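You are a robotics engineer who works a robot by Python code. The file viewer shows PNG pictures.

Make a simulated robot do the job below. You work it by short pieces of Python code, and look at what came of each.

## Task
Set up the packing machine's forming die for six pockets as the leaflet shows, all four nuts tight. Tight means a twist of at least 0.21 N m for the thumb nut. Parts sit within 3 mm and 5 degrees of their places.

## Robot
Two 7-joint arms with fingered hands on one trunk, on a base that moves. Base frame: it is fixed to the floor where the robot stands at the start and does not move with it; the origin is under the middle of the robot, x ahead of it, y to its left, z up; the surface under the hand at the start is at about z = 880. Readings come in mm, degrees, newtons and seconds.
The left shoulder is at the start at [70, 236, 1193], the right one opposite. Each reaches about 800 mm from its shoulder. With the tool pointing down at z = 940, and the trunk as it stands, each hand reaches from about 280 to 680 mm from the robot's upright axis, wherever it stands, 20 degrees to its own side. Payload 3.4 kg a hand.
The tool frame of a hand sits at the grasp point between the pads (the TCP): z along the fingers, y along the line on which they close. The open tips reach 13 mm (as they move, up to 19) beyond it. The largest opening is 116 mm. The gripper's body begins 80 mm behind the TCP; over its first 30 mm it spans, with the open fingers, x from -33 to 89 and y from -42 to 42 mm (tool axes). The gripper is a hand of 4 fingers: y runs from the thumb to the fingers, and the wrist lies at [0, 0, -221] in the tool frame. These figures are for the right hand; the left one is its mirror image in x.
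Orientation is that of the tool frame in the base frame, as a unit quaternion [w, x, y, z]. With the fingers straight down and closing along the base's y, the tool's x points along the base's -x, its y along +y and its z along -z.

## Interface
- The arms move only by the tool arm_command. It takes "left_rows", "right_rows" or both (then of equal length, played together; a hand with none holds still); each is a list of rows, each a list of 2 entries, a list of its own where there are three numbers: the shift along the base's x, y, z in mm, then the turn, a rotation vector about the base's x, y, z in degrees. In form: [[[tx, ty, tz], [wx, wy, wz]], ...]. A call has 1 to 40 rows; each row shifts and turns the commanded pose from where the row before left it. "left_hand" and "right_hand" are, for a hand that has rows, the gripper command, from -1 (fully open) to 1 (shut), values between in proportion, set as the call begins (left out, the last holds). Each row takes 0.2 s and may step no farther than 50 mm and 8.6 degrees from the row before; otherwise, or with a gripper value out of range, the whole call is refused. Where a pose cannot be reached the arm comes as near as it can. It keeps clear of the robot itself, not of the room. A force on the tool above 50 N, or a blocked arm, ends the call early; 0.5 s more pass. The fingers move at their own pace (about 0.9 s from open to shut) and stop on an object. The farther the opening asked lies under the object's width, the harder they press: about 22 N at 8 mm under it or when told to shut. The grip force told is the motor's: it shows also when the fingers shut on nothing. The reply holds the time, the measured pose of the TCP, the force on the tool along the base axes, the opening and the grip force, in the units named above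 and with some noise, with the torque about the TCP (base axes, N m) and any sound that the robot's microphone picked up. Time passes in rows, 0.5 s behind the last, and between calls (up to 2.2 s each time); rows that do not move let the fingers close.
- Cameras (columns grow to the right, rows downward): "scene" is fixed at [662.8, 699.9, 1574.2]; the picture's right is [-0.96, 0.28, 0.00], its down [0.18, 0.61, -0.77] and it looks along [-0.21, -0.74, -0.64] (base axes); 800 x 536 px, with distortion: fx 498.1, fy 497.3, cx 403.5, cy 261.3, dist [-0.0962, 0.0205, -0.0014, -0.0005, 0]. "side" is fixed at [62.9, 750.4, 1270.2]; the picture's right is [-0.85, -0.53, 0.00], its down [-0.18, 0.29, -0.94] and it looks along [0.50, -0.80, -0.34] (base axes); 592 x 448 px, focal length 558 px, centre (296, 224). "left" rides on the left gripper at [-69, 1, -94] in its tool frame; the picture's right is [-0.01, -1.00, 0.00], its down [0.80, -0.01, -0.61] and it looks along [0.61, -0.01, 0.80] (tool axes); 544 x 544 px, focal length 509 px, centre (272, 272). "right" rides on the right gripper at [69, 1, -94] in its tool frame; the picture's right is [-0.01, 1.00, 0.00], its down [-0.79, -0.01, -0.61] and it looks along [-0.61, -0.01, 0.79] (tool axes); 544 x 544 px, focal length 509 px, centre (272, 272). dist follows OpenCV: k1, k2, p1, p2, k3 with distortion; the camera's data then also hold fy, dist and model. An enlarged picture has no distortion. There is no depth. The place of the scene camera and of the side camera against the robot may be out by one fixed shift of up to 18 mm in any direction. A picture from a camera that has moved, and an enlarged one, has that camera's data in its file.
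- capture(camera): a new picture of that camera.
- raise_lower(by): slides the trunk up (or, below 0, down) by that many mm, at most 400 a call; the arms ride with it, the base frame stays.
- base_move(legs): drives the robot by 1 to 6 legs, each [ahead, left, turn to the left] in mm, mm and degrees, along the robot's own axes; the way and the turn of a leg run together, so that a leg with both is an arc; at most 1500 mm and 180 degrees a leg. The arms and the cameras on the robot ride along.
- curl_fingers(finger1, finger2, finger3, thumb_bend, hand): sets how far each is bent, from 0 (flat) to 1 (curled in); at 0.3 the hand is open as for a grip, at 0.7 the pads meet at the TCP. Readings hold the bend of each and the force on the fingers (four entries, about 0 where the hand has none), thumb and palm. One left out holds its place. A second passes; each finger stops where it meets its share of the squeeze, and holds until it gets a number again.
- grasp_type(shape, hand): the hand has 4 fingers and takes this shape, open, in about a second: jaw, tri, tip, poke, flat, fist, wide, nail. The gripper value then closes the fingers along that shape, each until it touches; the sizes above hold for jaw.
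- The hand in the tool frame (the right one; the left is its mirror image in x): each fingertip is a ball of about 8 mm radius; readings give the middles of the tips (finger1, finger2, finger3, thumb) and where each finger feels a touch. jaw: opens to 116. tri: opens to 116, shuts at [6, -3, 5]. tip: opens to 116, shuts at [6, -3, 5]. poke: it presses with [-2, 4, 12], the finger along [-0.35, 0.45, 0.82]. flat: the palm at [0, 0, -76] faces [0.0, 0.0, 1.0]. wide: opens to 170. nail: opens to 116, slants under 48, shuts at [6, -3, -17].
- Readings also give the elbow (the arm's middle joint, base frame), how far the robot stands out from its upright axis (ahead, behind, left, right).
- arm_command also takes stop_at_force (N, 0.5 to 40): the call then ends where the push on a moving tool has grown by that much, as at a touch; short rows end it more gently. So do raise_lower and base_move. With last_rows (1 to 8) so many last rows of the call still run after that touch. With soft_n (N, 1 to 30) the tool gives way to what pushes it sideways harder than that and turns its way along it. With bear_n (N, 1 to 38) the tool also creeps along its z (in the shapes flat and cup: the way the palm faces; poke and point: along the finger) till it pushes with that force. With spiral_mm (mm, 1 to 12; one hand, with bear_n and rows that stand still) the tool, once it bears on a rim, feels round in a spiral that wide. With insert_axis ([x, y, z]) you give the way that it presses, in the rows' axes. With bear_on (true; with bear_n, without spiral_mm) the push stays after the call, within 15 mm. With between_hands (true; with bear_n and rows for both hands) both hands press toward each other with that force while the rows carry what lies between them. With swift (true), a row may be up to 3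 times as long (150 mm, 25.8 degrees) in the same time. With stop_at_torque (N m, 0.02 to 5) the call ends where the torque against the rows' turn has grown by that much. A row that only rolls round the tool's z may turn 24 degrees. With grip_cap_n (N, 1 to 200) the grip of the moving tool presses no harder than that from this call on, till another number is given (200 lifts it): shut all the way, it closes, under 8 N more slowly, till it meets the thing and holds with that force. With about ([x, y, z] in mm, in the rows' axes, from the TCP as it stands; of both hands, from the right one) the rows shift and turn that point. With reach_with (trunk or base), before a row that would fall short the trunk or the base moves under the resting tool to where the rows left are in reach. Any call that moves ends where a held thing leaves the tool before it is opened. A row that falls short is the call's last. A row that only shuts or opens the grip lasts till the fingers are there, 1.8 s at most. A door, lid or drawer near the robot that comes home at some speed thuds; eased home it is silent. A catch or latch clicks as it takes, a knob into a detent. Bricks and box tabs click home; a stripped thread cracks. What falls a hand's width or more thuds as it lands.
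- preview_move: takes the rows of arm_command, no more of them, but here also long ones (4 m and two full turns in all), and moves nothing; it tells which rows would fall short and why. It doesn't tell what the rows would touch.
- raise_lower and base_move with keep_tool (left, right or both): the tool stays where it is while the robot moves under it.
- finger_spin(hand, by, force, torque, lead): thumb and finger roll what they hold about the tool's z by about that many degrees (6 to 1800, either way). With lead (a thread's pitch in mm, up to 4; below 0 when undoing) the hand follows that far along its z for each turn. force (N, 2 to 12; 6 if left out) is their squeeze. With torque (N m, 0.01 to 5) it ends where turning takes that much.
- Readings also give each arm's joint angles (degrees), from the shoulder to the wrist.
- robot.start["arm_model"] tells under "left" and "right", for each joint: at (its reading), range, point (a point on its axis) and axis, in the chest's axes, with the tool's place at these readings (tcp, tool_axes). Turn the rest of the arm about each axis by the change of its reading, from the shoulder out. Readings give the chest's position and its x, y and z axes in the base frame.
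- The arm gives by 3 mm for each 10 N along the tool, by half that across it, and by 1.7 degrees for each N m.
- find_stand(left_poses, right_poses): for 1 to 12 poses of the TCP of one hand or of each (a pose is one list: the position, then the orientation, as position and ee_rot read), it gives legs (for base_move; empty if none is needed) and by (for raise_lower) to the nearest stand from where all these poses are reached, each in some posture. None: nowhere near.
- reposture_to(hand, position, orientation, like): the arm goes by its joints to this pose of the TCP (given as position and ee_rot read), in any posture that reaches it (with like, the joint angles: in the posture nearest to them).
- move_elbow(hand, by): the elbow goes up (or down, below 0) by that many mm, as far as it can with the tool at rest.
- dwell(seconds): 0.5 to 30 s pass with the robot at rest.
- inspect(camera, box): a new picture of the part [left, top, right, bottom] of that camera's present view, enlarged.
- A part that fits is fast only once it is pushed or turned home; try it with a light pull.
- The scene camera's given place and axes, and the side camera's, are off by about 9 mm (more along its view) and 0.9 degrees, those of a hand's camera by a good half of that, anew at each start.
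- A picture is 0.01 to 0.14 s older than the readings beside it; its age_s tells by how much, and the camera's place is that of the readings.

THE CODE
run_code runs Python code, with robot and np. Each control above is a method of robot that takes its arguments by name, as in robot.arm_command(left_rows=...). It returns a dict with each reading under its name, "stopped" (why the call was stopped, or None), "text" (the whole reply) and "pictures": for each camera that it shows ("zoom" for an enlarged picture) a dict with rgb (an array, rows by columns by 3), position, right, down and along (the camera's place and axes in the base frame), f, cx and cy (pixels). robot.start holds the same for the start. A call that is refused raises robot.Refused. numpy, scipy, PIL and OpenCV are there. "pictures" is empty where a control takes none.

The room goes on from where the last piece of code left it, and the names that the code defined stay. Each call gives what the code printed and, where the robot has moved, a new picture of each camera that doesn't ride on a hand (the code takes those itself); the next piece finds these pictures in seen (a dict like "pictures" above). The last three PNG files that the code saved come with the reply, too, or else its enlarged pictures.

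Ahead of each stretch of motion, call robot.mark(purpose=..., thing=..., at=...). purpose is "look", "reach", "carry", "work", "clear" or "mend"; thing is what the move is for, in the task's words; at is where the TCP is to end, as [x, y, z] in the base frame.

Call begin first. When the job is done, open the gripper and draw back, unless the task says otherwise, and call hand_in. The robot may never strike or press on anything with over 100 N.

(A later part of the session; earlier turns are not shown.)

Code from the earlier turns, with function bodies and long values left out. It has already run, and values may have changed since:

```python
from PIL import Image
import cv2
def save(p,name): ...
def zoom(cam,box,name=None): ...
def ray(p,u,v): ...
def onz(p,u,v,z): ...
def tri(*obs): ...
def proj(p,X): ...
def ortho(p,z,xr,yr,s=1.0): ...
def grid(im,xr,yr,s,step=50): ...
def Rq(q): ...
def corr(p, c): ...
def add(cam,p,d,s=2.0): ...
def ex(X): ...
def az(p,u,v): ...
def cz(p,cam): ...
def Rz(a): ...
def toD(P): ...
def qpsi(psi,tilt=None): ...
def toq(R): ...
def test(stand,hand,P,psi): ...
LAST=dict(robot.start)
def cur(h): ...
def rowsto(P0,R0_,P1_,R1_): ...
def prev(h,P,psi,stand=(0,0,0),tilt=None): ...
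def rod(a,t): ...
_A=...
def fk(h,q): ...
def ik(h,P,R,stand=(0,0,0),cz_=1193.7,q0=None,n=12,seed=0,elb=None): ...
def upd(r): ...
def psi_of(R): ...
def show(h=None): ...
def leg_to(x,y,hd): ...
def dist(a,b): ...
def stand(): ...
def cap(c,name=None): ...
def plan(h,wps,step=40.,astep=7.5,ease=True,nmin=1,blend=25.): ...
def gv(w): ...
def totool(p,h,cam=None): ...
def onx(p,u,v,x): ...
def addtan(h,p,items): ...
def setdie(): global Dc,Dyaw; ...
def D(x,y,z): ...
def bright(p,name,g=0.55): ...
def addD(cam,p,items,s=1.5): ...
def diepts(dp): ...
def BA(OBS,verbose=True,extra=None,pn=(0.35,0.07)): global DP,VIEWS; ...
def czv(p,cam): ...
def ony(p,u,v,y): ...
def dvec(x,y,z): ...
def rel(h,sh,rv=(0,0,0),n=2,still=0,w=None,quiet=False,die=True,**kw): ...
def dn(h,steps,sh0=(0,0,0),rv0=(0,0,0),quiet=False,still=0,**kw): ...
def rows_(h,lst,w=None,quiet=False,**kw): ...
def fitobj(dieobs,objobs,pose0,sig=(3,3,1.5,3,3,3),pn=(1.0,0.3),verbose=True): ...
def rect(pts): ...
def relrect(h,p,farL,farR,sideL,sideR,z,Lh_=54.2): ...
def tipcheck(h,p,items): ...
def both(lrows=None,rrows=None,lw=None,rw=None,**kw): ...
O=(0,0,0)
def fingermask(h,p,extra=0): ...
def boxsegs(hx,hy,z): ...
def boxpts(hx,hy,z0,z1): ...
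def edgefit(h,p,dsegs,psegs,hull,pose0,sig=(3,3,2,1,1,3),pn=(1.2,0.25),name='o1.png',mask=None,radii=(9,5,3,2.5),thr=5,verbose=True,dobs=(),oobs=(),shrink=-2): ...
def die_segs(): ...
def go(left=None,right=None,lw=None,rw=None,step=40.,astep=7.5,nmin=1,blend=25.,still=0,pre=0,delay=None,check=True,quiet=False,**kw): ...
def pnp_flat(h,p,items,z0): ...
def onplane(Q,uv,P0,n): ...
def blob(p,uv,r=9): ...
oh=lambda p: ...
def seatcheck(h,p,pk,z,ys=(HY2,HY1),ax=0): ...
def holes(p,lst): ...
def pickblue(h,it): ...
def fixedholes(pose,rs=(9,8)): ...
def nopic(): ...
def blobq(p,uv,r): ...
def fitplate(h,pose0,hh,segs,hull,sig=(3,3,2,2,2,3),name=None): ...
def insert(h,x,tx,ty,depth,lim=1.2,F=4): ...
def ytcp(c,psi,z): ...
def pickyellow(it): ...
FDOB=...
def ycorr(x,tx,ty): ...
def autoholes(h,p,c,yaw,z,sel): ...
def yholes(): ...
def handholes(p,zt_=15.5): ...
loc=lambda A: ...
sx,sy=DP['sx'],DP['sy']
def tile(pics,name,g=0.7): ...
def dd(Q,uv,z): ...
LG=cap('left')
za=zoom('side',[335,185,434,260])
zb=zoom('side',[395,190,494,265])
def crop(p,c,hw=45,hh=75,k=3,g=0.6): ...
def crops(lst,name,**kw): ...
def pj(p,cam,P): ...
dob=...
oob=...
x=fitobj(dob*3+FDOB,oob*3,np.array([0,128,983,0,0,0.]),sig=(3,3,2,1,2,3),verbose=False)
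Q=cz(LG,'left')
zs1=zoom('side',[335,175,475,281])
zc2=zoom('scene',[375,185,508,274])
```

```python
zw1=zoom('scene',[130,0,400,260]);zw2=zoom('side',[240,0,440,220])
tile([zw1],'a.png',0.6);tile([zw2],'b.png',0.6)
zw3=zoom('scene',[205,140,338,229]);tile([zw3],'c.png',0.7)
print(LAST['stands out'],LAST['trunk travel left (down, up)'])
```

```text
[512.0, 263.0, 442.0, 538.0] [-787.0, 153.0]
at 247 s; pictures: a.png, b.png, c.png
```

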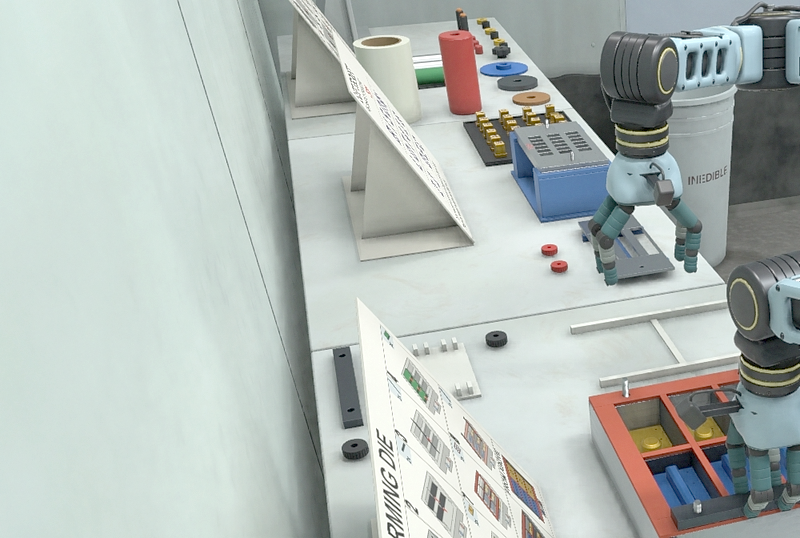

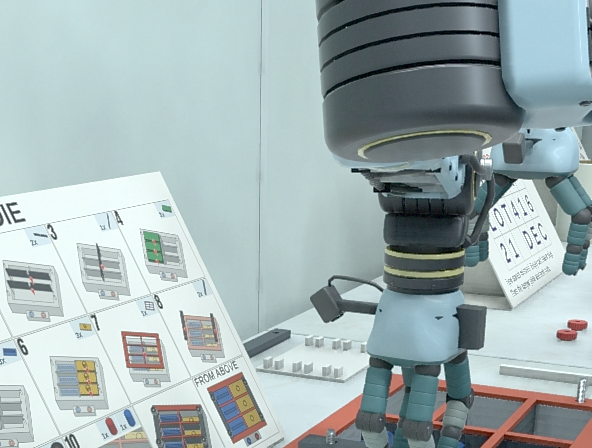

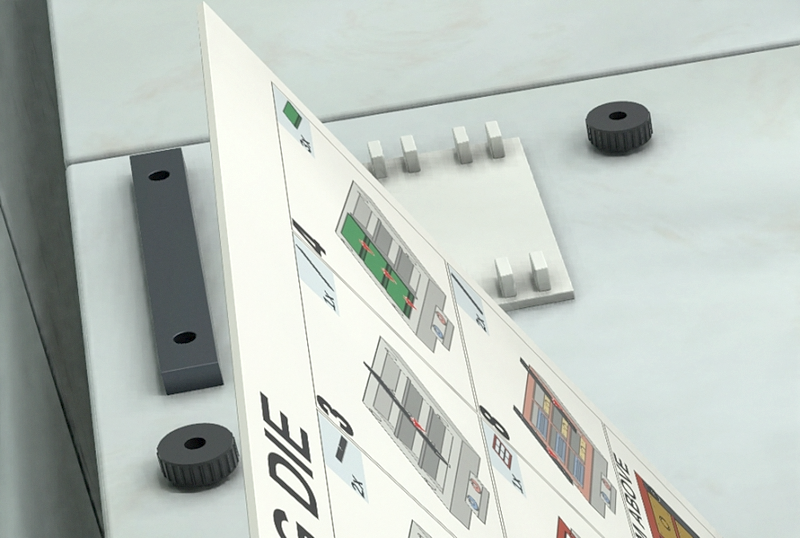

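```python
Qc=cz(zw1,'scene');Qs=cz(zw2,'side')
def hline(Q,uvs):
    out=[]
    for u,v in uvs:
        o,d=ray(Q,u,v);out.append((o[:2],d[:2]/np.linalg.norm(d[:2])))
    return out
for a in hline(Qc,[(178,0),(245,235),(305,440)]):
    for b in hline(Qs,[(262,5),(259,320)]):
        t=np.linalg.solve(np.array([a[1],-b[1]]).T,b[0]-a[0]);print(np.round(a[0]+t[0]*a[1]))
Q3=cz(zw3,'scene')
for nm,uv,z in [('edge1',(66,168),880.5),('edge2',(105,536),880.5),('h1',(184.5,338),891.8),('h2',(159,175.5),891.8),('nutD',(194.5,443),893.9),('nutC',(619,115),893.9),('rack',(574,293),884)]:
    print(nm,np.round(onz(Q3,*uv,z),1))
Qs=cz(zw2,'side')
for nm,uv,z in [('rackBL',(250,372),884),('rackFL',(343,382),884),('rackBR',(300,336),884)]: print(nm,np.round(onz(Qs,*uv,z),1))
```

```text
[ 896. -711.]
[ 896. -709.]
[ 906. -727.]
[ 905. -725.]
[ 913. -740.]
[ 913. -738.]
edge1 [ 852.6 -640.1  880.5]
edge2 [ 834.3 -323.9  880.5]
h1 [ 798.6 -447.8  891.8]
h2 [ 807.3 -597.8  891.8]
nutD [ 795.8 -360.5  893.9]
nutC [ 592.2 -590.   893.9]
rack [ 631.8 -449.3  884. ]
rackBL [ 748.2 -424.7  884. ]
rackFL [ 628.8 -442.2  884. ]
rackBR [ 782.3 -624.3  884. ]
at 247 s; pictures: none, as the robot has not moved
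```

```python
def pose(P,psi): return [float(a) for a in P]+[float(a) for a in toq(qpsi(psi))]
PB2=np.array([803,-523,894.]);PND=np.array([795.8,-360.4,895.]);PNC=np.array([592.3,-589.7,895.]);PNA=np.array([286.5,-3.5,895.]);PNB=np.array([240.5,98.9,895.])
def fs(l,r):
    a={}
    if l:a['left_poses']=l
    if r:a['right_poses']=r
    t=robot.find_stand(**a);print(t['text'][:400])
fs(None,[pose(PB2,-86.7),pose(PND,-86.7)])
fs(None,[pose(PB2,-86.7),pose(PND,-86.7),pose(D(0,-128,985),3.5),pose(D(sx,-sy,975),-86)])
fs(None,[pose(PB2,-86.7),pose(PND,-86.7),pose(D(0,-128,985),-176.5),pose(D(sx,-sy,975),-86)])
def best(h,P,psi,st,czz):
    o=ik(h,P,qpsi(psi),st,czz,n=6)
    return (round(o[0][1]),np.round(o[0][0]).astype(int).tolist()) if o else None
for st in [(95,-235,30),(110,-260,25),(70,-300,35)]:
  for czz in (1200,1280,1360):
    print(st,czz)
    for nm,P,psi in [('bar2',PB2,-86.7),('nutD',PND,-86.7),('place',D(0,-128,985),3.5),('place',D(0,-128,985),-176.5),('BR',D(sx,-sy,975),-86)]:
        print('   ',nm,psi,best('right',P,psi,st,czz))
```

```text
legs: [[225.0, -75.0, 0.0], [0.0, 0.0, 15.0]]
by: -100.0
legs: [[150.0, -225.0, 0.0], [0.0, 0.0, 30.0]]
by: -100.0
legs: [[150.0, -225.0, 0.0], [0.0, 0.0, 30.0]]
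by: -100.0
(95, -235, 30) 1200
    bar2 -86.7 (37, [89, 18, 110, 49, -102, -75, -39])
    nutD -86.7 (21, [96, -2, 120, 59, -112, -69, -25])
    place 3.5 None
    place -176.5 None
    BR -86 None
(95, -235, 30) 1280
    bar2 -86.7 (33, [67, 22, 89, 35, -70, -78, -33])
    nutD -86.7 (24, [82, 1, 115, 49, -101, -66, -23])
    place 3.5 None
    place -176.5 None
    BR -86 None
(95, -235, 30) 1360
    bar2 -86.7 None
    nutD -86.7 (19, [60, 12, 76, 21, -60, -70, -8])
    place 3.5 None
    place -176.5 None
    BR -86 (9, [56, 74, -93, 135, 57, -72, 92])
(110, -260, 25) 1200
    bar2 -86.7 (31, [93, 8, 115, 53, -109, -72, -36])
    nutD -86.7 (13, [95, -10, 120, 56, -111, -70, -19])
    place 3.5 None
    place -176.5 None
    BR -86 None
(110, -260, 25) 1280
    bar2 -86.7 (33, [70, 10, 91, 41, -74, -77, -32])
    nutD -86.7 (16, [82, -7, 114, 46, -102, -67, -17])
    place 3.5 None
    place -176.5 None
    BR -86 (5, [72, 65, -91, 139, 71, -84, 97])
(110, -260, 25) 1360
    bar2 -86.7 None
    nutD -86.7 None
    place 3.5 (1, [-5, 43, -40, 143, -151, 106, 171])
    place -176.5 (1, [-34, -12, -17, 143, 159, 110, -68])
    BR -86 (13, [73, 59, -109, 131, 61, -72, 99])
(70, -300, 35) 1200
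    bar2 -86.7 (37, [89, 19, 110, 47, -103, -75, -33])
    nutD -86.7 (24, [91, 1, 112, 50, -105, -74, -17])
    place 3.5 None
    place -176.5 None
    BR -86 None
(70, -300, 35) 1280
    bar2 -86.7 (31, [66, 23, 86, 33, -67, -79, -26])
    nutD -86.7 (28, [78, 5, 107, 37, -95, -71, -12])
    place 3.5 None
    place -176.5 None
    BR -86 (8, [63, 72, -81, 136, 72, -85, 96])
(70, -300, 35) 1360
    bar2 -86.7 None
    nutD -86.7 None
    place 3.5 (1, [-10, 41, -28, 140, -149, 107, 171])
    place -176.5 (2, [-28, -14, -8, 140, 162, 113, -65])
    BR -86 (16, [69, 67, -102, 128, 63, -71, 98])
at 247 s; pictures: scene, side
```

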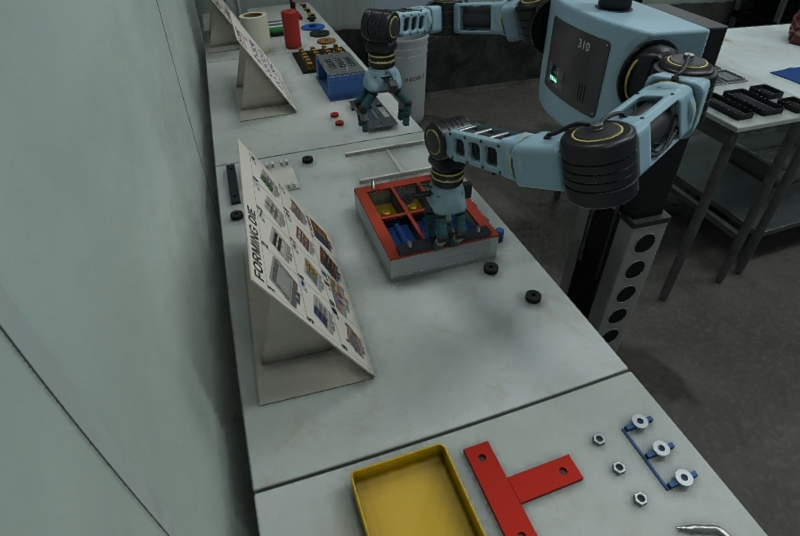

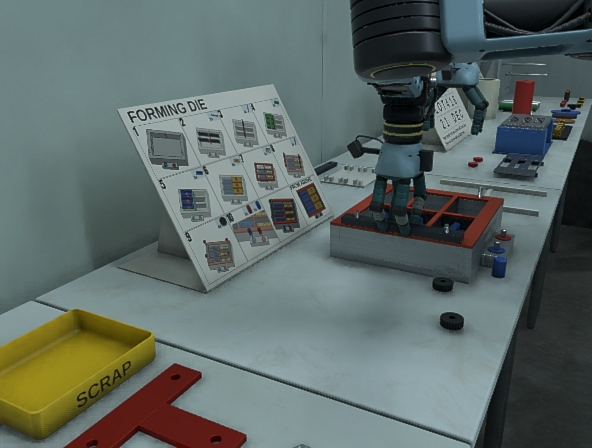

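```python
print(_A['right']['rg'].tolist(),_A['left']['rg'].tolist())
qR=[68,50,-70,110,70,-95,45];qL=[87,37,-105,111,-99,75,-15]
def b1(h,P,psi,st,czz):
    o=ik(h,P,qpsi(psi),st,czz,q0=qR if h=='right' else qL,n=1)
    return (round(o[0][1]),np.round(o[0][0]).astype(int).tolist()) if o else None
TR=[('nutC',PNC,-86.7),('place',D(0,-128,985),3.5),('place',D(0,-128,985),-176.5),('BR',D(sx,-sy,975),-86),('FR',D(-sx,-sy,975),-86),('redcap',[293,-344,905],-86.5),('rednip',[247,-216,940],3.5)]
TL=[('nutA',PNA,93.5),('nutB',PNB,93.5),('FL',D(-sx,sy,975),60),('BL',D(sx,sy,975),60),('bluecap',[226,-99,905],3.5),('bluenip',[243,-150,940],3.5)]
for st in [(-10,-200,10),(0,-220,5),(-30,-230,10)]:
    print(st)
    for nm,P,psi in TR: print('   R',nm,psi,b1('right',P,psi,st,1280))
    for nm,P,psi in TL: print('   L',nm,psi,b1('left',P,psi,st,1280))
for st in [(95,-235,30),(100,-220,28),(90,-220,35)]:
    print(st,[b1('right',P,-86.7,st,1280) for P in (PB2,PND)])
```

```text
[[-66.0, 170.0], [-23.0, 147.0], [-147.0, 147.0], [2.0, 144.0], [-164.0, 164.0], [-115.0, 115.0], [-172.0, 172.0]] [[-66.0, 170.0], [-23.0, 147.0], [-147.0, 147.0], [2.0, 144.0], [-164.0, 164.0], [-115.0, 115.0], [-172.0, 172.0]]
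(-10, -200, 10)
   R nutC -86.7 (40, [61, 53, -71, 51, 80, -75, 3])
   R place 3.5 (20, [81, 55, -95, 124, 79, -83, -14])
   R place -176.5 (7, [70, 55, -84, 124, 75, -88, 165])
   R BR -86 (33, [80, 48, -93, 106, 81, -82, 64])
   R FR -86 (5, [75, 59, -95, 139, 72, -84, 87])
   R redcap -86.5 (5, [47, 66, -84, 139, 53, -81, 81])
   R rednip 3.5 (10, [75, 32, -105, 134, 65, -83, 22])
   L nutA 93.5 (19, [66, 50, -99, 125, -119, 77, 74])
   L nutB 93.5 (10, [47, 75, -83, 134, -122, 74, 56])
   L FL 60 (17, [87, 39, -104, 127, -102, 79, 49])
   L BL 60 (37, [87, 26, -101, 90, -93, 78, 25])
   L bluecap 3.5 (14, [75, 29, -111, 130, -119, 78, 10])
   L bluenip 3.5 (20, [85, 16, -110, 124, -107, 76, 15])
(0, -220, 5)
   R nutC -86.7 (39, [64, 46, -74, 51, 78, -76, 6])
   R place 3.5 (25, [84, 43, -98, 119, 81, -82, -12])
   R place -176.5 (7, [63, 42, -76, 119, 71, -96, 165])
   R BR -86 (34, [82, 37, -96, 101, 82, -81, 66])
   R FR -86 (10, [81, 46, -100, 134, 74, -82, 90])
   R redcap -86.5 (9, [56, 55, -93, 135, 55, -83, 84])
   R rednip 3.5 (16, [75, 21, -104, 128, 67, -84, 21])
   L nutA 93.5 (12, [59, 62, -94, 132, -123, 77, 73])
   L nutB 93.5 (6, [17, 88, -56, 138, -123, 67, 55])
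   L FL 60 (9, [82, 52, -101, 135, -105, 81, 49])
   L BL 60 (36, [86, 39, -100, 100, -95, 79, 27])
   L bluecap 3.5 (6, [69, 41, -110, 138, -125, 81, 11])
   L bluenip 3.5 (11, [83, 26, -111, 133, -111, 77, 19])
(-30, -230, 10)
   R nutC -86.7 (39, [63, 47, -72, 45, 79, -76, 3])
   R place 3.5 (27, [81, 47, -94, 117, 80, -83, -13])
   R place -176.5 (8, [65, 47, -77, 117, 73, -93, 164])
   R BR -86 (33, [81, 41, -94, 98, 82, -82, 64])
   R FR -86 (12, [79, 51, -97, 132, 74, -83, 88])
   R redcap -86.5 (11, [55, 58, -89, 133, 57, -82, 84])
   R rednip 3.5 (17, [75, 27, -102, 127, 68, -83, 20])
   L nutA 93.5 (22, [66, 53, -96, 122, -117, 77, 66])
   L nutB 93.5 (16, [50, 77, -83, 128, -118, 72, 49])
   L FL 60 (20, [85, 44, -102, 124, -101, 80, 41])
   L BL 60 (37, [86, 28, -100, 85, -92, 78, 18])
   L bluecap 3.5 (14, [73, 37, -108, 130, -119, 78, 2])
   L bluenip 3.5 (19, [84, 24, -109, 125, -107, 76, 8])
(95, -235, 30) [(33, [56, 58, -62, 35, 81, -75, 1]), (39, [62, 49, -73, 49, 79, -76, 25])]
(100, -220, 28) [(30, [57, 55, -62, 32, 80, -75, -1]), (39, [63, 48, -73, 49, 79, -76, 24])]
(90, -220, 35) [(34, [48, 65, -56, 36, 84, -74, -2]), (41, [57, 60, -69, 55, 82, -74, 25])]
at 247 s; pictures: none, as the robot has not moved
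```

```python
Pl,Rl=cur('left');Pr,Rr=cur('right')
robot.mark(purpose='clear',thing='clamp bar',at=[329,24,1040])
r=go(left=[(Pl+[0,0,45],Rl),([355,-10,1035],qpsi(35)),([329,24,1040],qpsi(83.4))],right=[([378,-700,1035],qpsi(-117.8))],lw=46,rw=52,delay={'left':2,'right':3},step=35,astep=8)
zs1=zoom('side',[335,175,475,281]);zc2=zoom('scene',[360,175,513,278])
tile([zs1],'a.png');tile([zc2],'b.png')
print(leg_to(100,-240,31))
```

```text
left [ 328.9   24.6 1040.1] psi 83.19 tiltxy [0.02, 0.32] F [0.1, -0.4, 0.0] T [0.03, -0.01, 0.0] w 45.7 g 0.0 q [96.0, 56.0, -99.0, 130.0, -90.0, 85.0, 67.0]
t 251.7 stopped None base [-31.1, -142.3, -0.1] chest [-29.6, -140.0, 1276.3]
right [ 379.6 -699.8 1034.8] psi -117.99 tiltxy [-0.12, 0.2] F [-0.3, 0.5, -0.5] T [-0.03, 0.02, -0.02] w 51.9 g 0.0 q [58.0, 88.0, -60.0, 84.0, 89.0, -88.0, 23.0]
t 251.7 stopped None base [-31.1, -142.3, -0.1] chest [-29.6, -140.0, 1276.3]
[101.57786377809758, -130.6926481295131, 31.1]
at 252 s; pictures: scene, side, a.png, b.png
```

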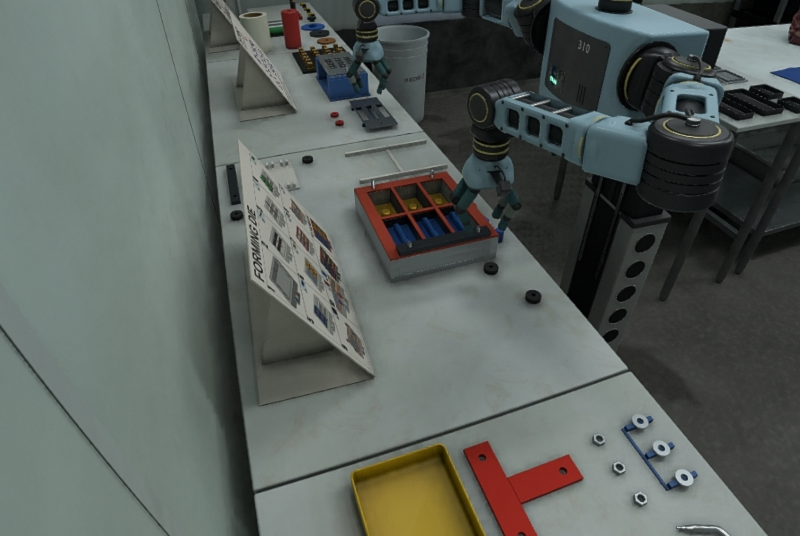

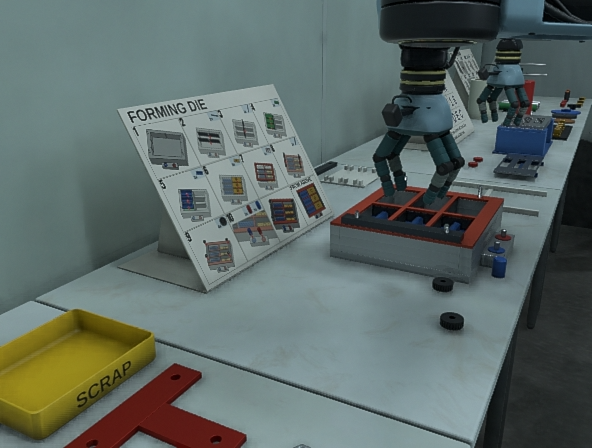

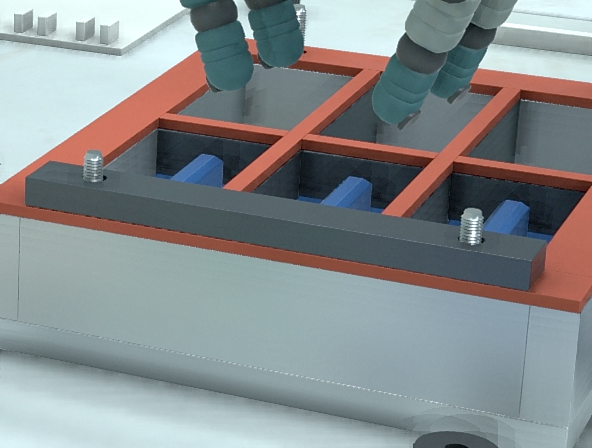

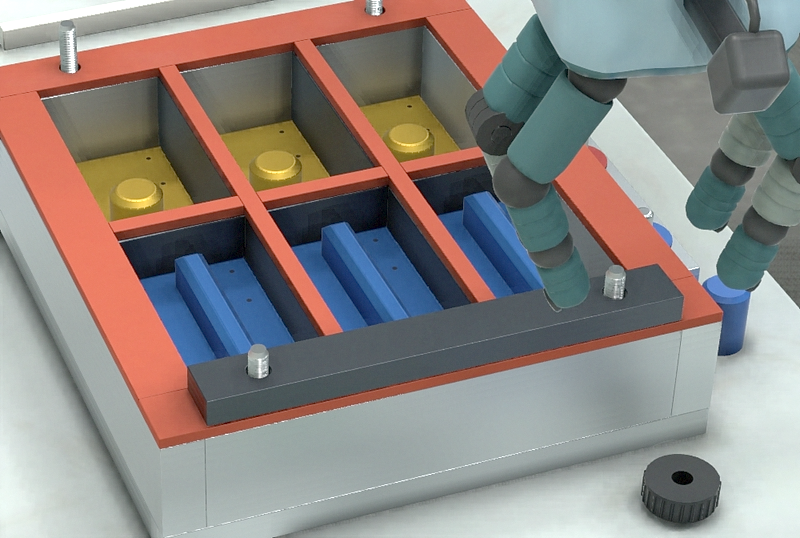

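```python
zb_=zoom('scene',[480,0,800,360]);tile([zb_],'a.png',0.6)
Q=cz(zb_,'scene')
for nm,P in [('z1100',[114,-12,1100]),('z1050',[114,-12,1050]),('z1000',[114,-12,1000]),('r1100',[114,-272,1100]),('col',[-81,-142,900])]: print(nm,proj(Q,np.array([P],float)))
```

```text
z1100 [[427.1 257.2]]
z1050 [[419.2 288.7]]
z1000 [[411.8 318.1]]
r1100 [[341.8 182.8]]
col [[460.1 307.8]]
at 252 s; pictures: a.png
```

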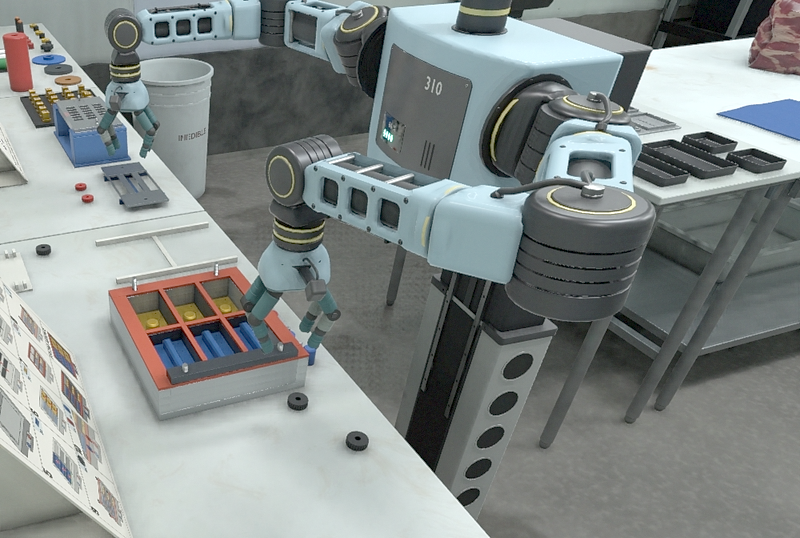

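```python
robot.mark(purpose='reach',thing='clamp bar',at=[803,-523,894])
r=upd(robot.base_move(legs=[leg_to(100,-240,31)]));show('left');show('right')
print([l for l in r['text'].split('\n') if not l.startswith(('left_','right_'))])
RG=cap('right');tile([RG],'a.png')
```

```text
left [ 323.5   90.7 1038.6] psi 114.34 tiltxy [-0.13, 0.22] F [-0.3, -0.4, -0.3] T [0.0, -0.04, 0.06] w 45.7 g 0.0 q [96.0, 56.0, -99.0, 130.0, -90.0, 85.0, 67.0]
t 253.7 stopped None base [98.6, -232.7, 31.0] chest [102.3, -235.3, 1276.8]
right [ 739.1 -506.4 1035.5] psi -86.76 tiltxy [-0.08, 0.08] F [0.5, -0.3, 0.0] T [0.03, -0.01, -0.01] w 51.9 g 0.1 q [58.0, 88.0, -60.0, 84.0, 89.0, -88.0, 23.0]
t 253.7 stopped None base [98.6, -232.7, 31.0] chest [102.3, -235.3, 1276.8]
['clock: 253.7', 'trunk travel left (down, up): [-784.0, 156.0]', 'robot x, y, heading: [98.6, -232.7, 31.0]', 'stands out: [481.0, 263.0, 512.0, 615.0]', 'chest position: [102.3, -235.3, 1276.8]', 'chest axes: [[0.858, 0.5136, -0.0011], [-0.5136, 0.858, 0.0002], [0.001, 0.0004, 1.0]]']
at 254 s; pictures: scene, side, a.png
```

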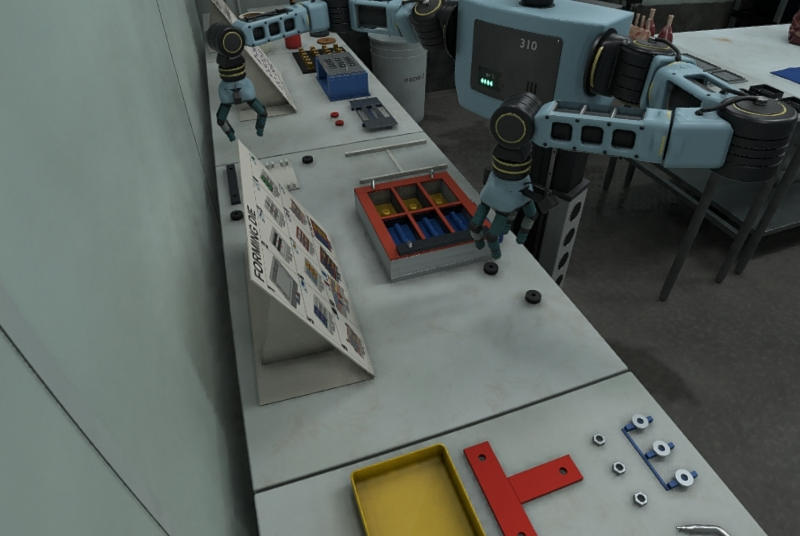

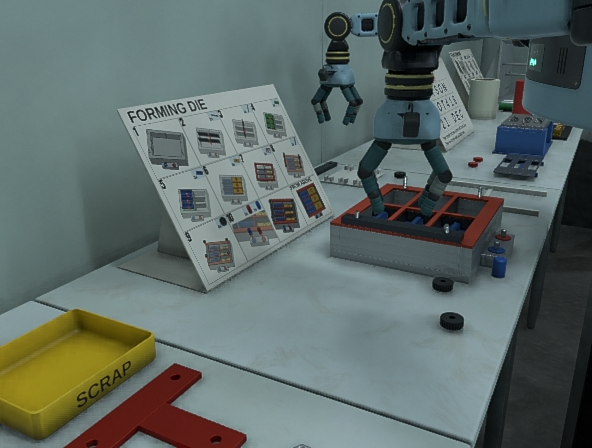

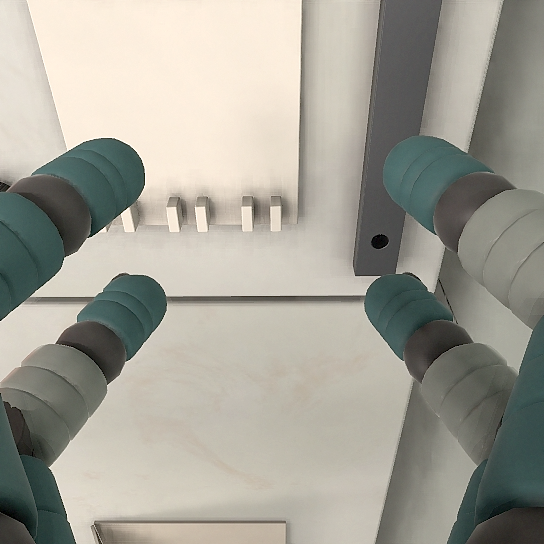

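```python
Q=cz(RG,'right')
for nm,uv,z in [('hole',(380,241.5),891.8),('endL',(358,275),891.8),('endR',(395.5,274),891.8),('tL',(386,0),891.8),('tR',(443,0),891.8),('rack1',(302,0),884),('rack2',(297,222),884),('edge',(503,0),880.5),('edge2',(438,275),880.5)]:
    print(nm,np.round(onz(Q,*uv,z),1))
zc_=zoom('scene',[190,10,340,150]);tile([zc_],'a.png',0.6)
RB2=qpsi(-86.7)
rows=plan('right',[([800,-523,975],RB2),([803,-523,894],RB2)]);print(robot.preview_move(right_rows=rows)['text'])
```

```text
hole [ 806.8 -597.   891.8]
endL [ 797.9 -621.5  891.8]
endR [ 820.  -619.6  891.8]
tL [ 788.1 -475.6  891.8]
tR [ 811.9 -474.6  891.8]
rack1 [ 753.4 -478.5  884. ]
rack2 [ 759.6 -591.2  884. ]
edge [ 841.5 -475.1  880.5]
edge2 [ 850.3 -627.8  880.5]
every row is in reach
right fingertips at the last pose, as now bent (base frame): [[838.0, -502.0, 888.0], [840.0, -540.0, 889.0], [773.0, -544.0, 889.0], [771.0, -507.0, 889.0]]
at 254 s; pictures: scene, side, a.png
```

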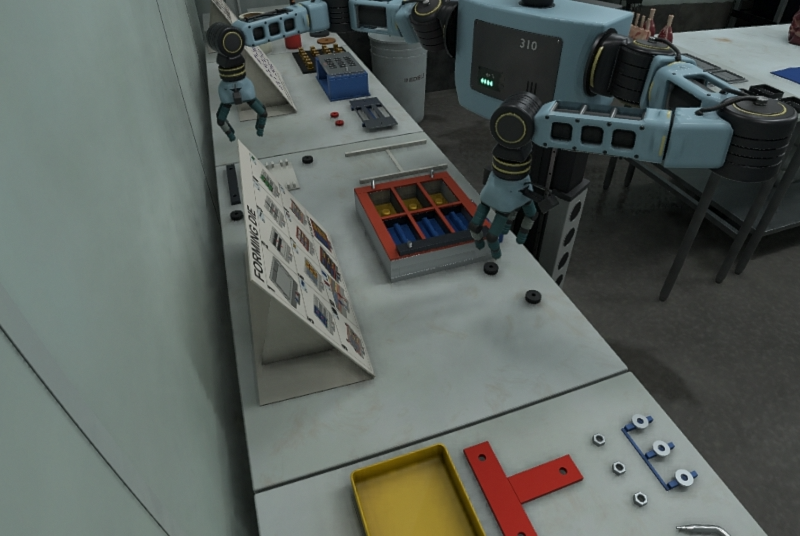

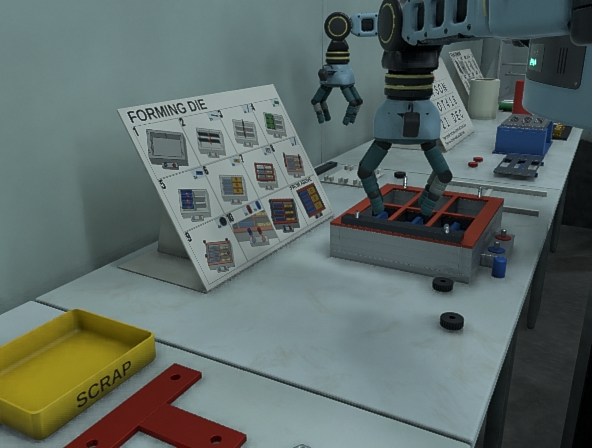

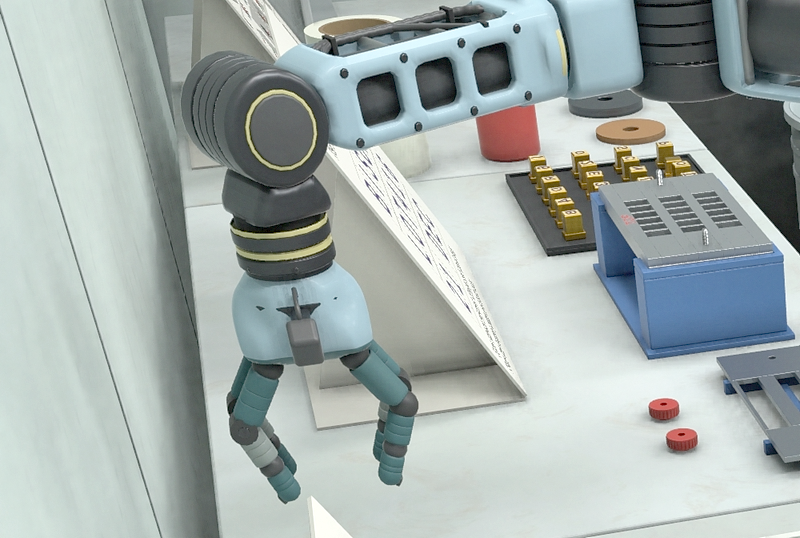

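```python
zq=zoom('right',[400,240,500,340]);tile([zq],'a.png',0.6)
Qc=cz(zc_,'scene');Qz=cz(zq,'right')
for a in hline(Qc,[(5,60),(160,536)]):
    for b in hline(Q,[(440,280),(456,321)]):
        t=np.linalg.solve(np.array([a[1],-b[1]]).T,b[0]-a[0]);print(np.round(a[0]+t[0]*a[1]))
```

```text
[ 906. -723.]
[ 906. -725.]
[ 898. -710.]
[ 899. -712.]
at 254 s; pictures: a.png
```

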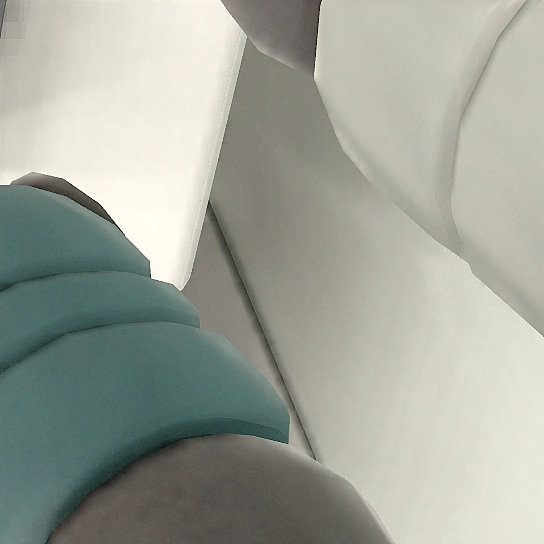

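```python
r=go(right=[([795,-521,985],RB2),([802,-522.5,925],RB2)],rw=40,step=25)
RG=cap('right');zc_=zoom('scene',[190,110,323,199]);tile([RG],'a.png');tile([zc_],'b.png')
```

```text
right [ 803.7 -522.7  923.3] psi -86.92 tiltxy [-0.25, 0.24] F [0.1, 0.2, -0.5] T [-0.05, 0.01, -0.02] w 39.6 g 0.1 q [55.0, 66.0, -61.0, 49.0, 83.0, -78.0, 7.0]
t 255.7 stopped None base [98.5, -232.8, 31.0] chest [102.7, -236.5, 1276.2]
at 256 s; pictures: scene, side, a.png, b.png
```

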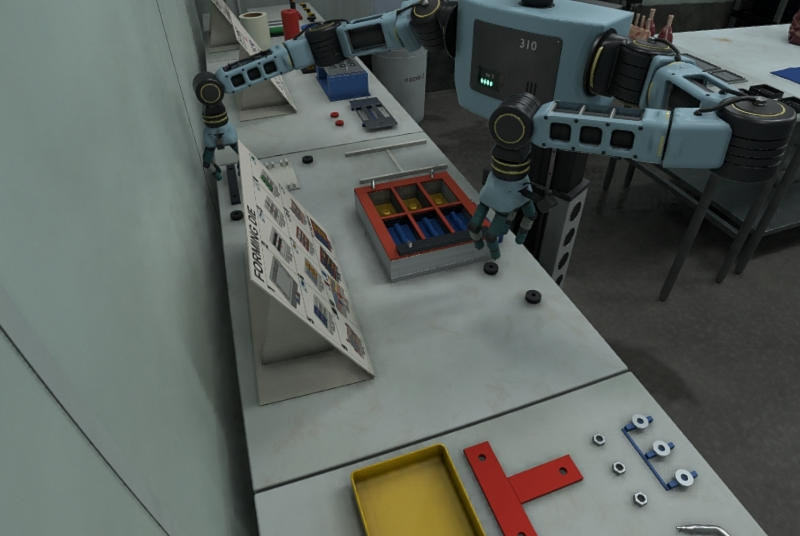

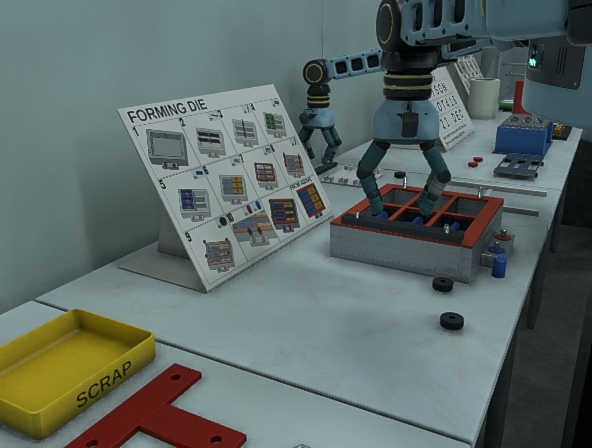

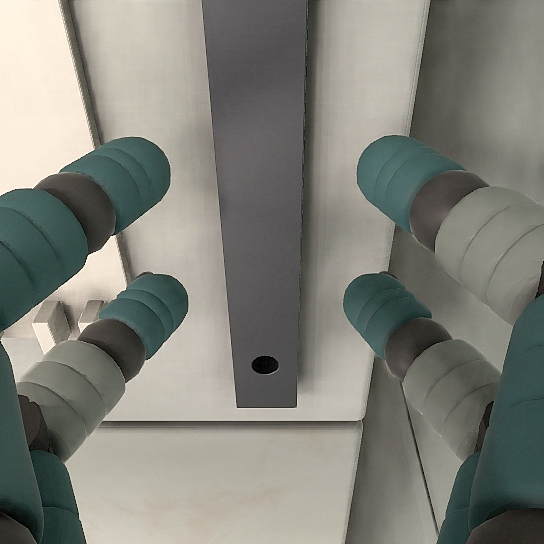

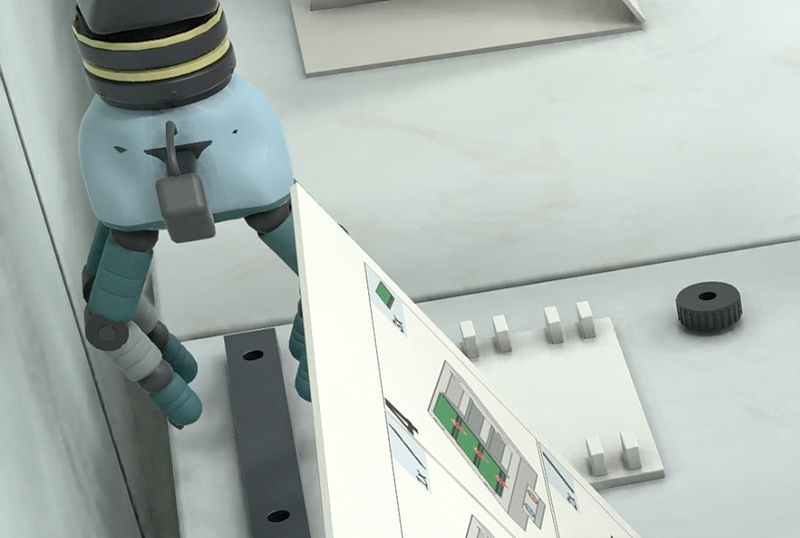

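```python
Q=cz(RG,'right')
for nm,uv,z in [('hole',(265,365),891.8),('endL',(236.5,407.5),891.8),('endR',(296.5,407.5),891.8),('tL',(202,0),891.8),('tR',(308,0),891.8)]:
    print(nm,np.round(onz(Q,*uv,z),1))
r=both(None,[(-0.3,0,-5)]*4+[(0,0,-3.5),(0,0,-2.5),(0,0,-1.5),(0,0,-1),(0,0,-0.7)],stop_at_force=2.5)
print(r['stopped'])
r=both(None,[O]*5,rw=0,grip_cap_n=20)
RG=cap('right');zc_=zoom('scene',[190,120,323,209]);tile([RG],'a.png');tile([zc_],'b.png')
```

```text
hole [ 806.9 -596.6  891.8]
endL [ 796.5 -621.8  891.8]
endR [ 820.2 -620.6  891.8]
tL [ 788.6 -477.9  891.8]
tR [ 812.2 -476.8  891.8]
right [ 802.8 -523.3  893.8] psi -86.92 tiltxy [-0.17, 0.16] F [0.4, -1.2, -0.6] T [-0.01, 0.02, 0.05] w 39.6 g 0.0 q [52.0, 64.0, -61.0, 45.0, 83.0, -75.0, 6.0]
t 257.9 stopped None base [98.5, -232.8, 31.0] chest [102.7, -236.5, 1276.2]
  tips [[19.4, 27.8, 4.9], [-19.1, 27.6, 5.0], [-18.7, -27.6, 5.3], [18.1, -27.6, 4.6]] ff [0.1, 0.1, 0.0, 0.1, 0.0, 0.0]
None
right [ 801.5 -522.9  894.7] psi -86.92 tiltxy [-0.17, 0.16] F [0.6, 0.0, -0.4] T [0.0, 0.01, -0.04] w 19.7 g 20.0 q [52.0, 64.0, -61.0, 45.0, 83.0, -75.0, 6.0]
t 260.0 stopped None base [98.5, -232.8, 31.0] chest [102.9, -236.6, 1276.2]
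  tips [[18.9, 17.5, 3.8], [-19.5, 17.5, 3.2], [-18.7, -17.9, 4.2], [17.4, -17.3, 3.9]] ff [18.9, 18.7, 18.1, 0.1, 19.4, 0.1]
at 260 s; pictures: scene, side, a.png, b.png
```

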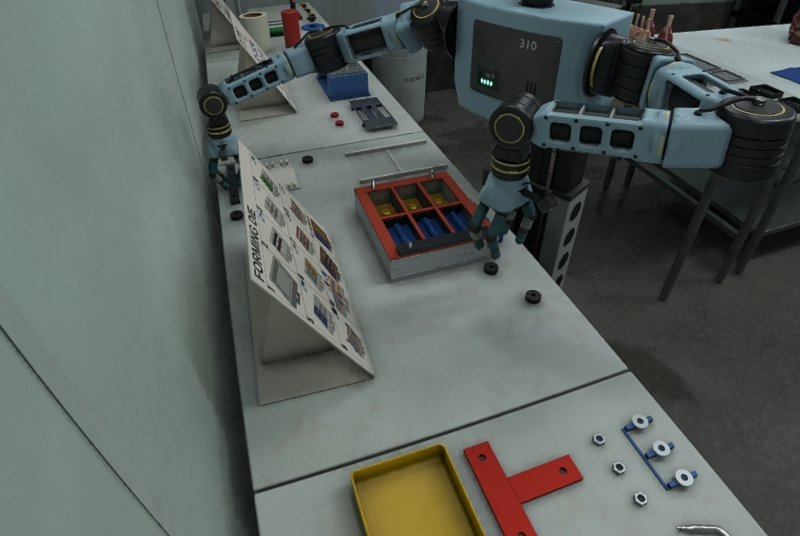

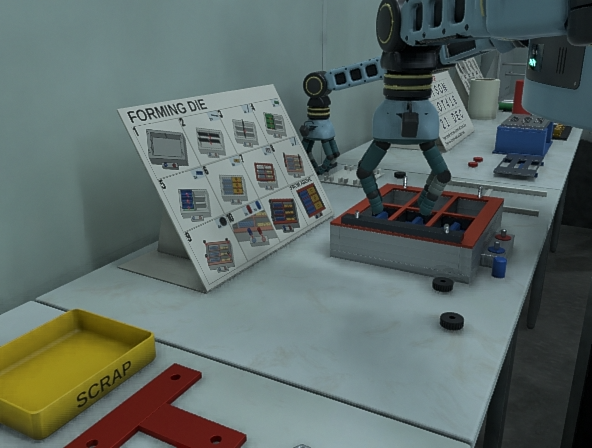

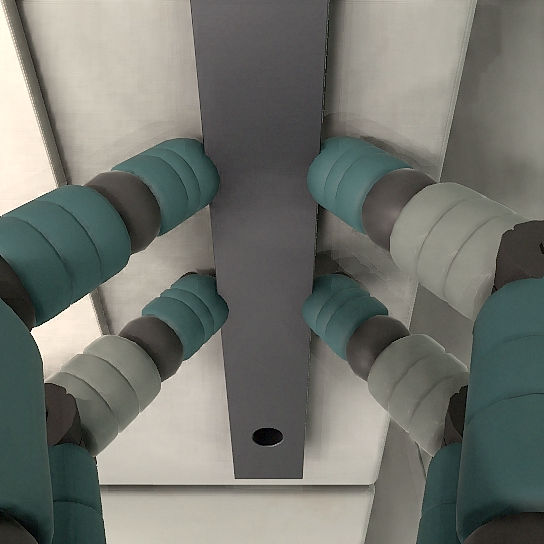

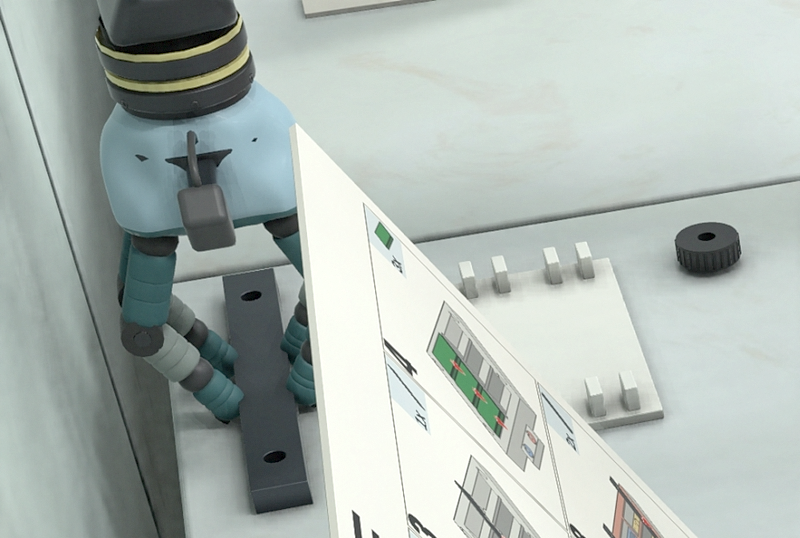

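```python
robot.mark(purpose='carry',thing='clamp bar',at=D(0,-128,984).tolist())
Pr,Rr=cur('right')
r=go(right=[(Pr+[-2,0,30],Rr),([770,-512,975],qpsi(-80)),([570,-410,1005],qpsi(-20))],step=35,astep=7)
RG=cap('right');tile([RG],'a.png');print(LAST['right_finger forces'])
```

```text
right [ 572.3 -408.6 1004.6] psi -19.81 tiltxy [0.15, 0.21] F [0.1, 0.1, -1.3] T [0.03, 0.02, -0.02] w 19.7 g 20.0 q [48.0, 105.0, -62.0, 132.0, 88.0, -73.0, -10.0]
t 263.1 stopped None base [98.5, -232.8, 31.0] chest [103.3, -235.7, 1275.4]
[18.8, 17.8, 17.6, 0.0, 19.1, 0.1]
at 263 s; pictures: scene, side, a.png
```

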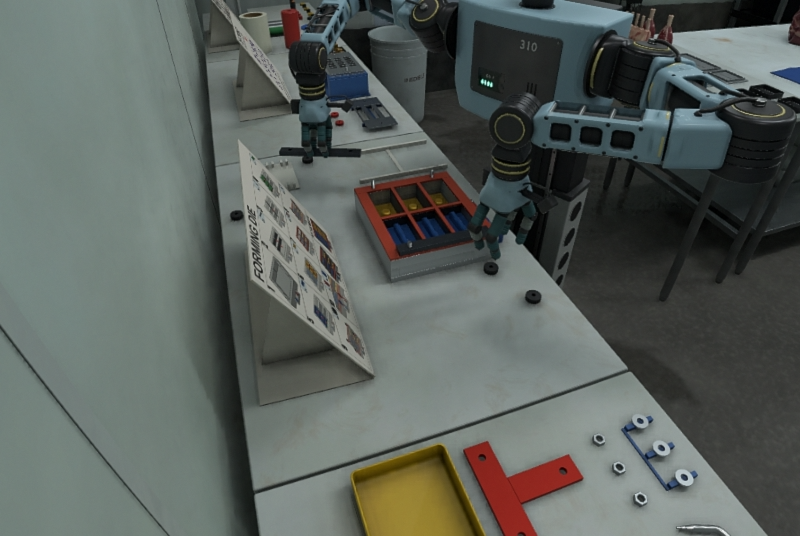

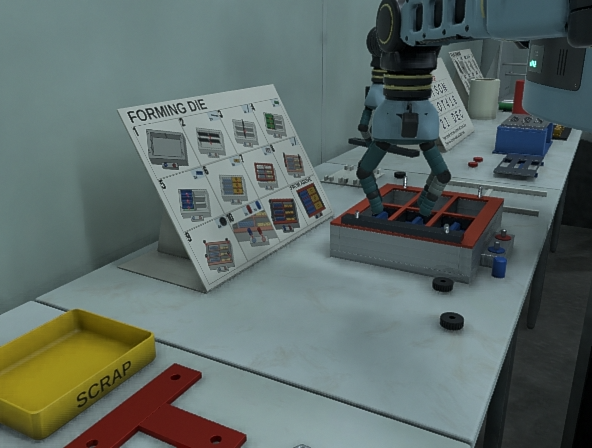

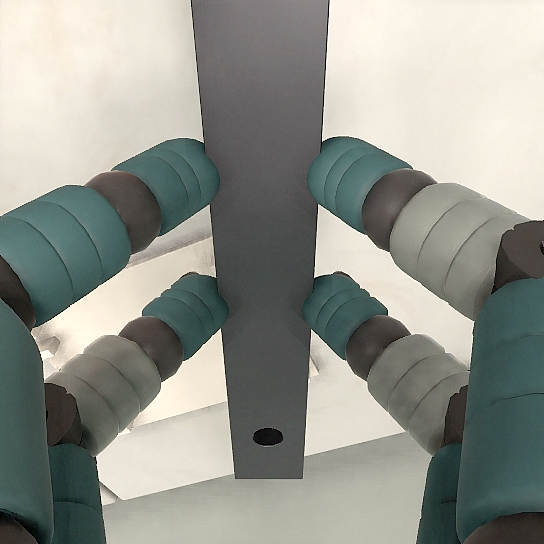

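```python
Q=cz(RG,'right');P,R=cur('right')
for dz in (2.0,3.0):
    T={k:R.T@(onz(Q,*uv,P[2]-dz)-P) for k,uv in dict(h=(268,437),eL=(234.5,478.5),eR=(302.5,478.5),tL=(191,0),tR=(329,0)).items()}
    e=(T['eL']+T['eR'])/2;t=(T['tL']+T['tR'])/2
    print(dz,T['h'].round(2),e.round(2),t.round(2),np.linalg.norm(T['eL']-T['eR']).round(2),np.linalg.norm(T['tL']-T['tR']).round(2))
r=upd(robot.base_move(legs=[leg_to(-40,-230,10)],keep_tool='right'));show('left');show('right')
print([l for l in r['text'].split('\n') if not l.startswith(('left_','right_'))])
```

```text
2.0 [-72.   -2.5   2.1] [-96.4  -2.6   2.1] [52.8 -2.1  1.9] 23.69 23.33
3.0 [-73.4  -2.5   3.1] [-98.1  -2.6   3.1] [52.6 -2.1  2.9] 23.94 23.58
left [ 287.5   -7.3 1039.4] psi 93.24 tiltxy [-0.25, 0.24] F [0.0, 0.3, -0.8] T [0.0, 0.02, 0.0] w 45.7 g 0.0 q [96.0, 56.0, -99.0, 130.0, -91.0, 85.0, 67.0]
t 266.9 stopped None base [-38.5, -234.4, 10.2] chest [-34.0, -232.9, 1277.0]
right [ 572.5 -410.1 1005. ] psi -19.70 tiltxy [-0.13, -0.09] F [-0.2, 0.0, -1.7] T [-0.01, 0.03, 0.04] w 20.4 g 19.9 q [68.0, 40.0, -63.0, 72.0, 70.0, -96.0, -33.0]
t 266.9 stopped None base [-38.5, -234.4, 10.2] chest [-34.0, -232.9, 1277.0]
['clock: 266.9', 'trunk travel left (down, up): [-784.0, 156.0]', 'robot x, y, heading: [-38.5, -234.4, 10.2]', 'stands out: [622.0, 263.0, 512.0, 465.0]', 'chest position: [-34.0, -232.9, 1277.0]', 'chest axes: [[0.9849, 0.1731, -0.0031], [-0.1731, 0.9849, 0.0002], [0.0031, 0.0003, 1.0]]']
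at 267 s; pictures: scene, side
```

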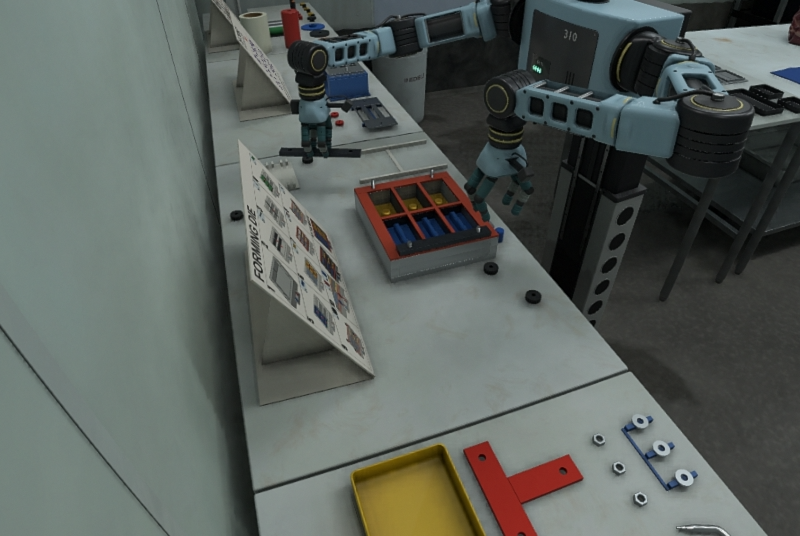

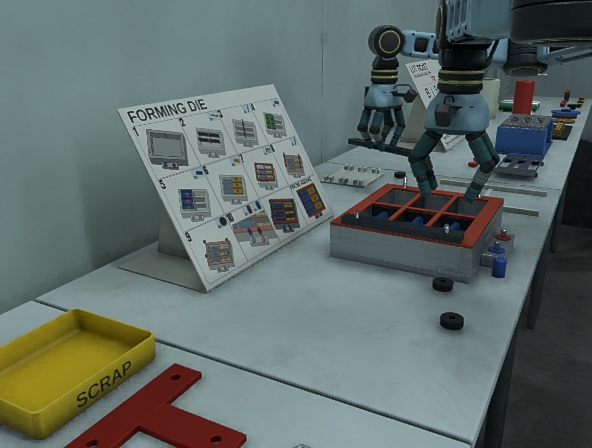

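```python
Rb=qpsi(3.7)
r=go(right=[(D(12,-134,1000),Rb),(D(2.2,-125.7,984.5),Rb)],step=30,astep=6,blend=20)
print(toD(cur('right')[0]))
RG=cap('right');LG=cap('left');zs1=zoom('side',[385,150,505,241]);zc2=zoom('scene',[345,130,478,219])
tile([zs1,LG],'a.png');tile([zc2],'b.png');tile([RG],'c.png')
```

```text
right [ 392.2 -297.8  984.7] psi 3.32 tiltxy [0.23, -0.11] F [0.1, -0.1, -1.9] T [0.0, -0.01, 0.01] w 20.4 g 20.2 q [57.0, 42.0, -67.0, 115.0, 68.0, -99.0, -18.0]
t 269.7 stopped None base [-38.5, -234.5, 10.2] chest [-34.5, -232.6, 1277.0]
[   0.4 -123.7  984.7]
at 270 s; pictures: scene, side, a.png, b.png, c.png
```

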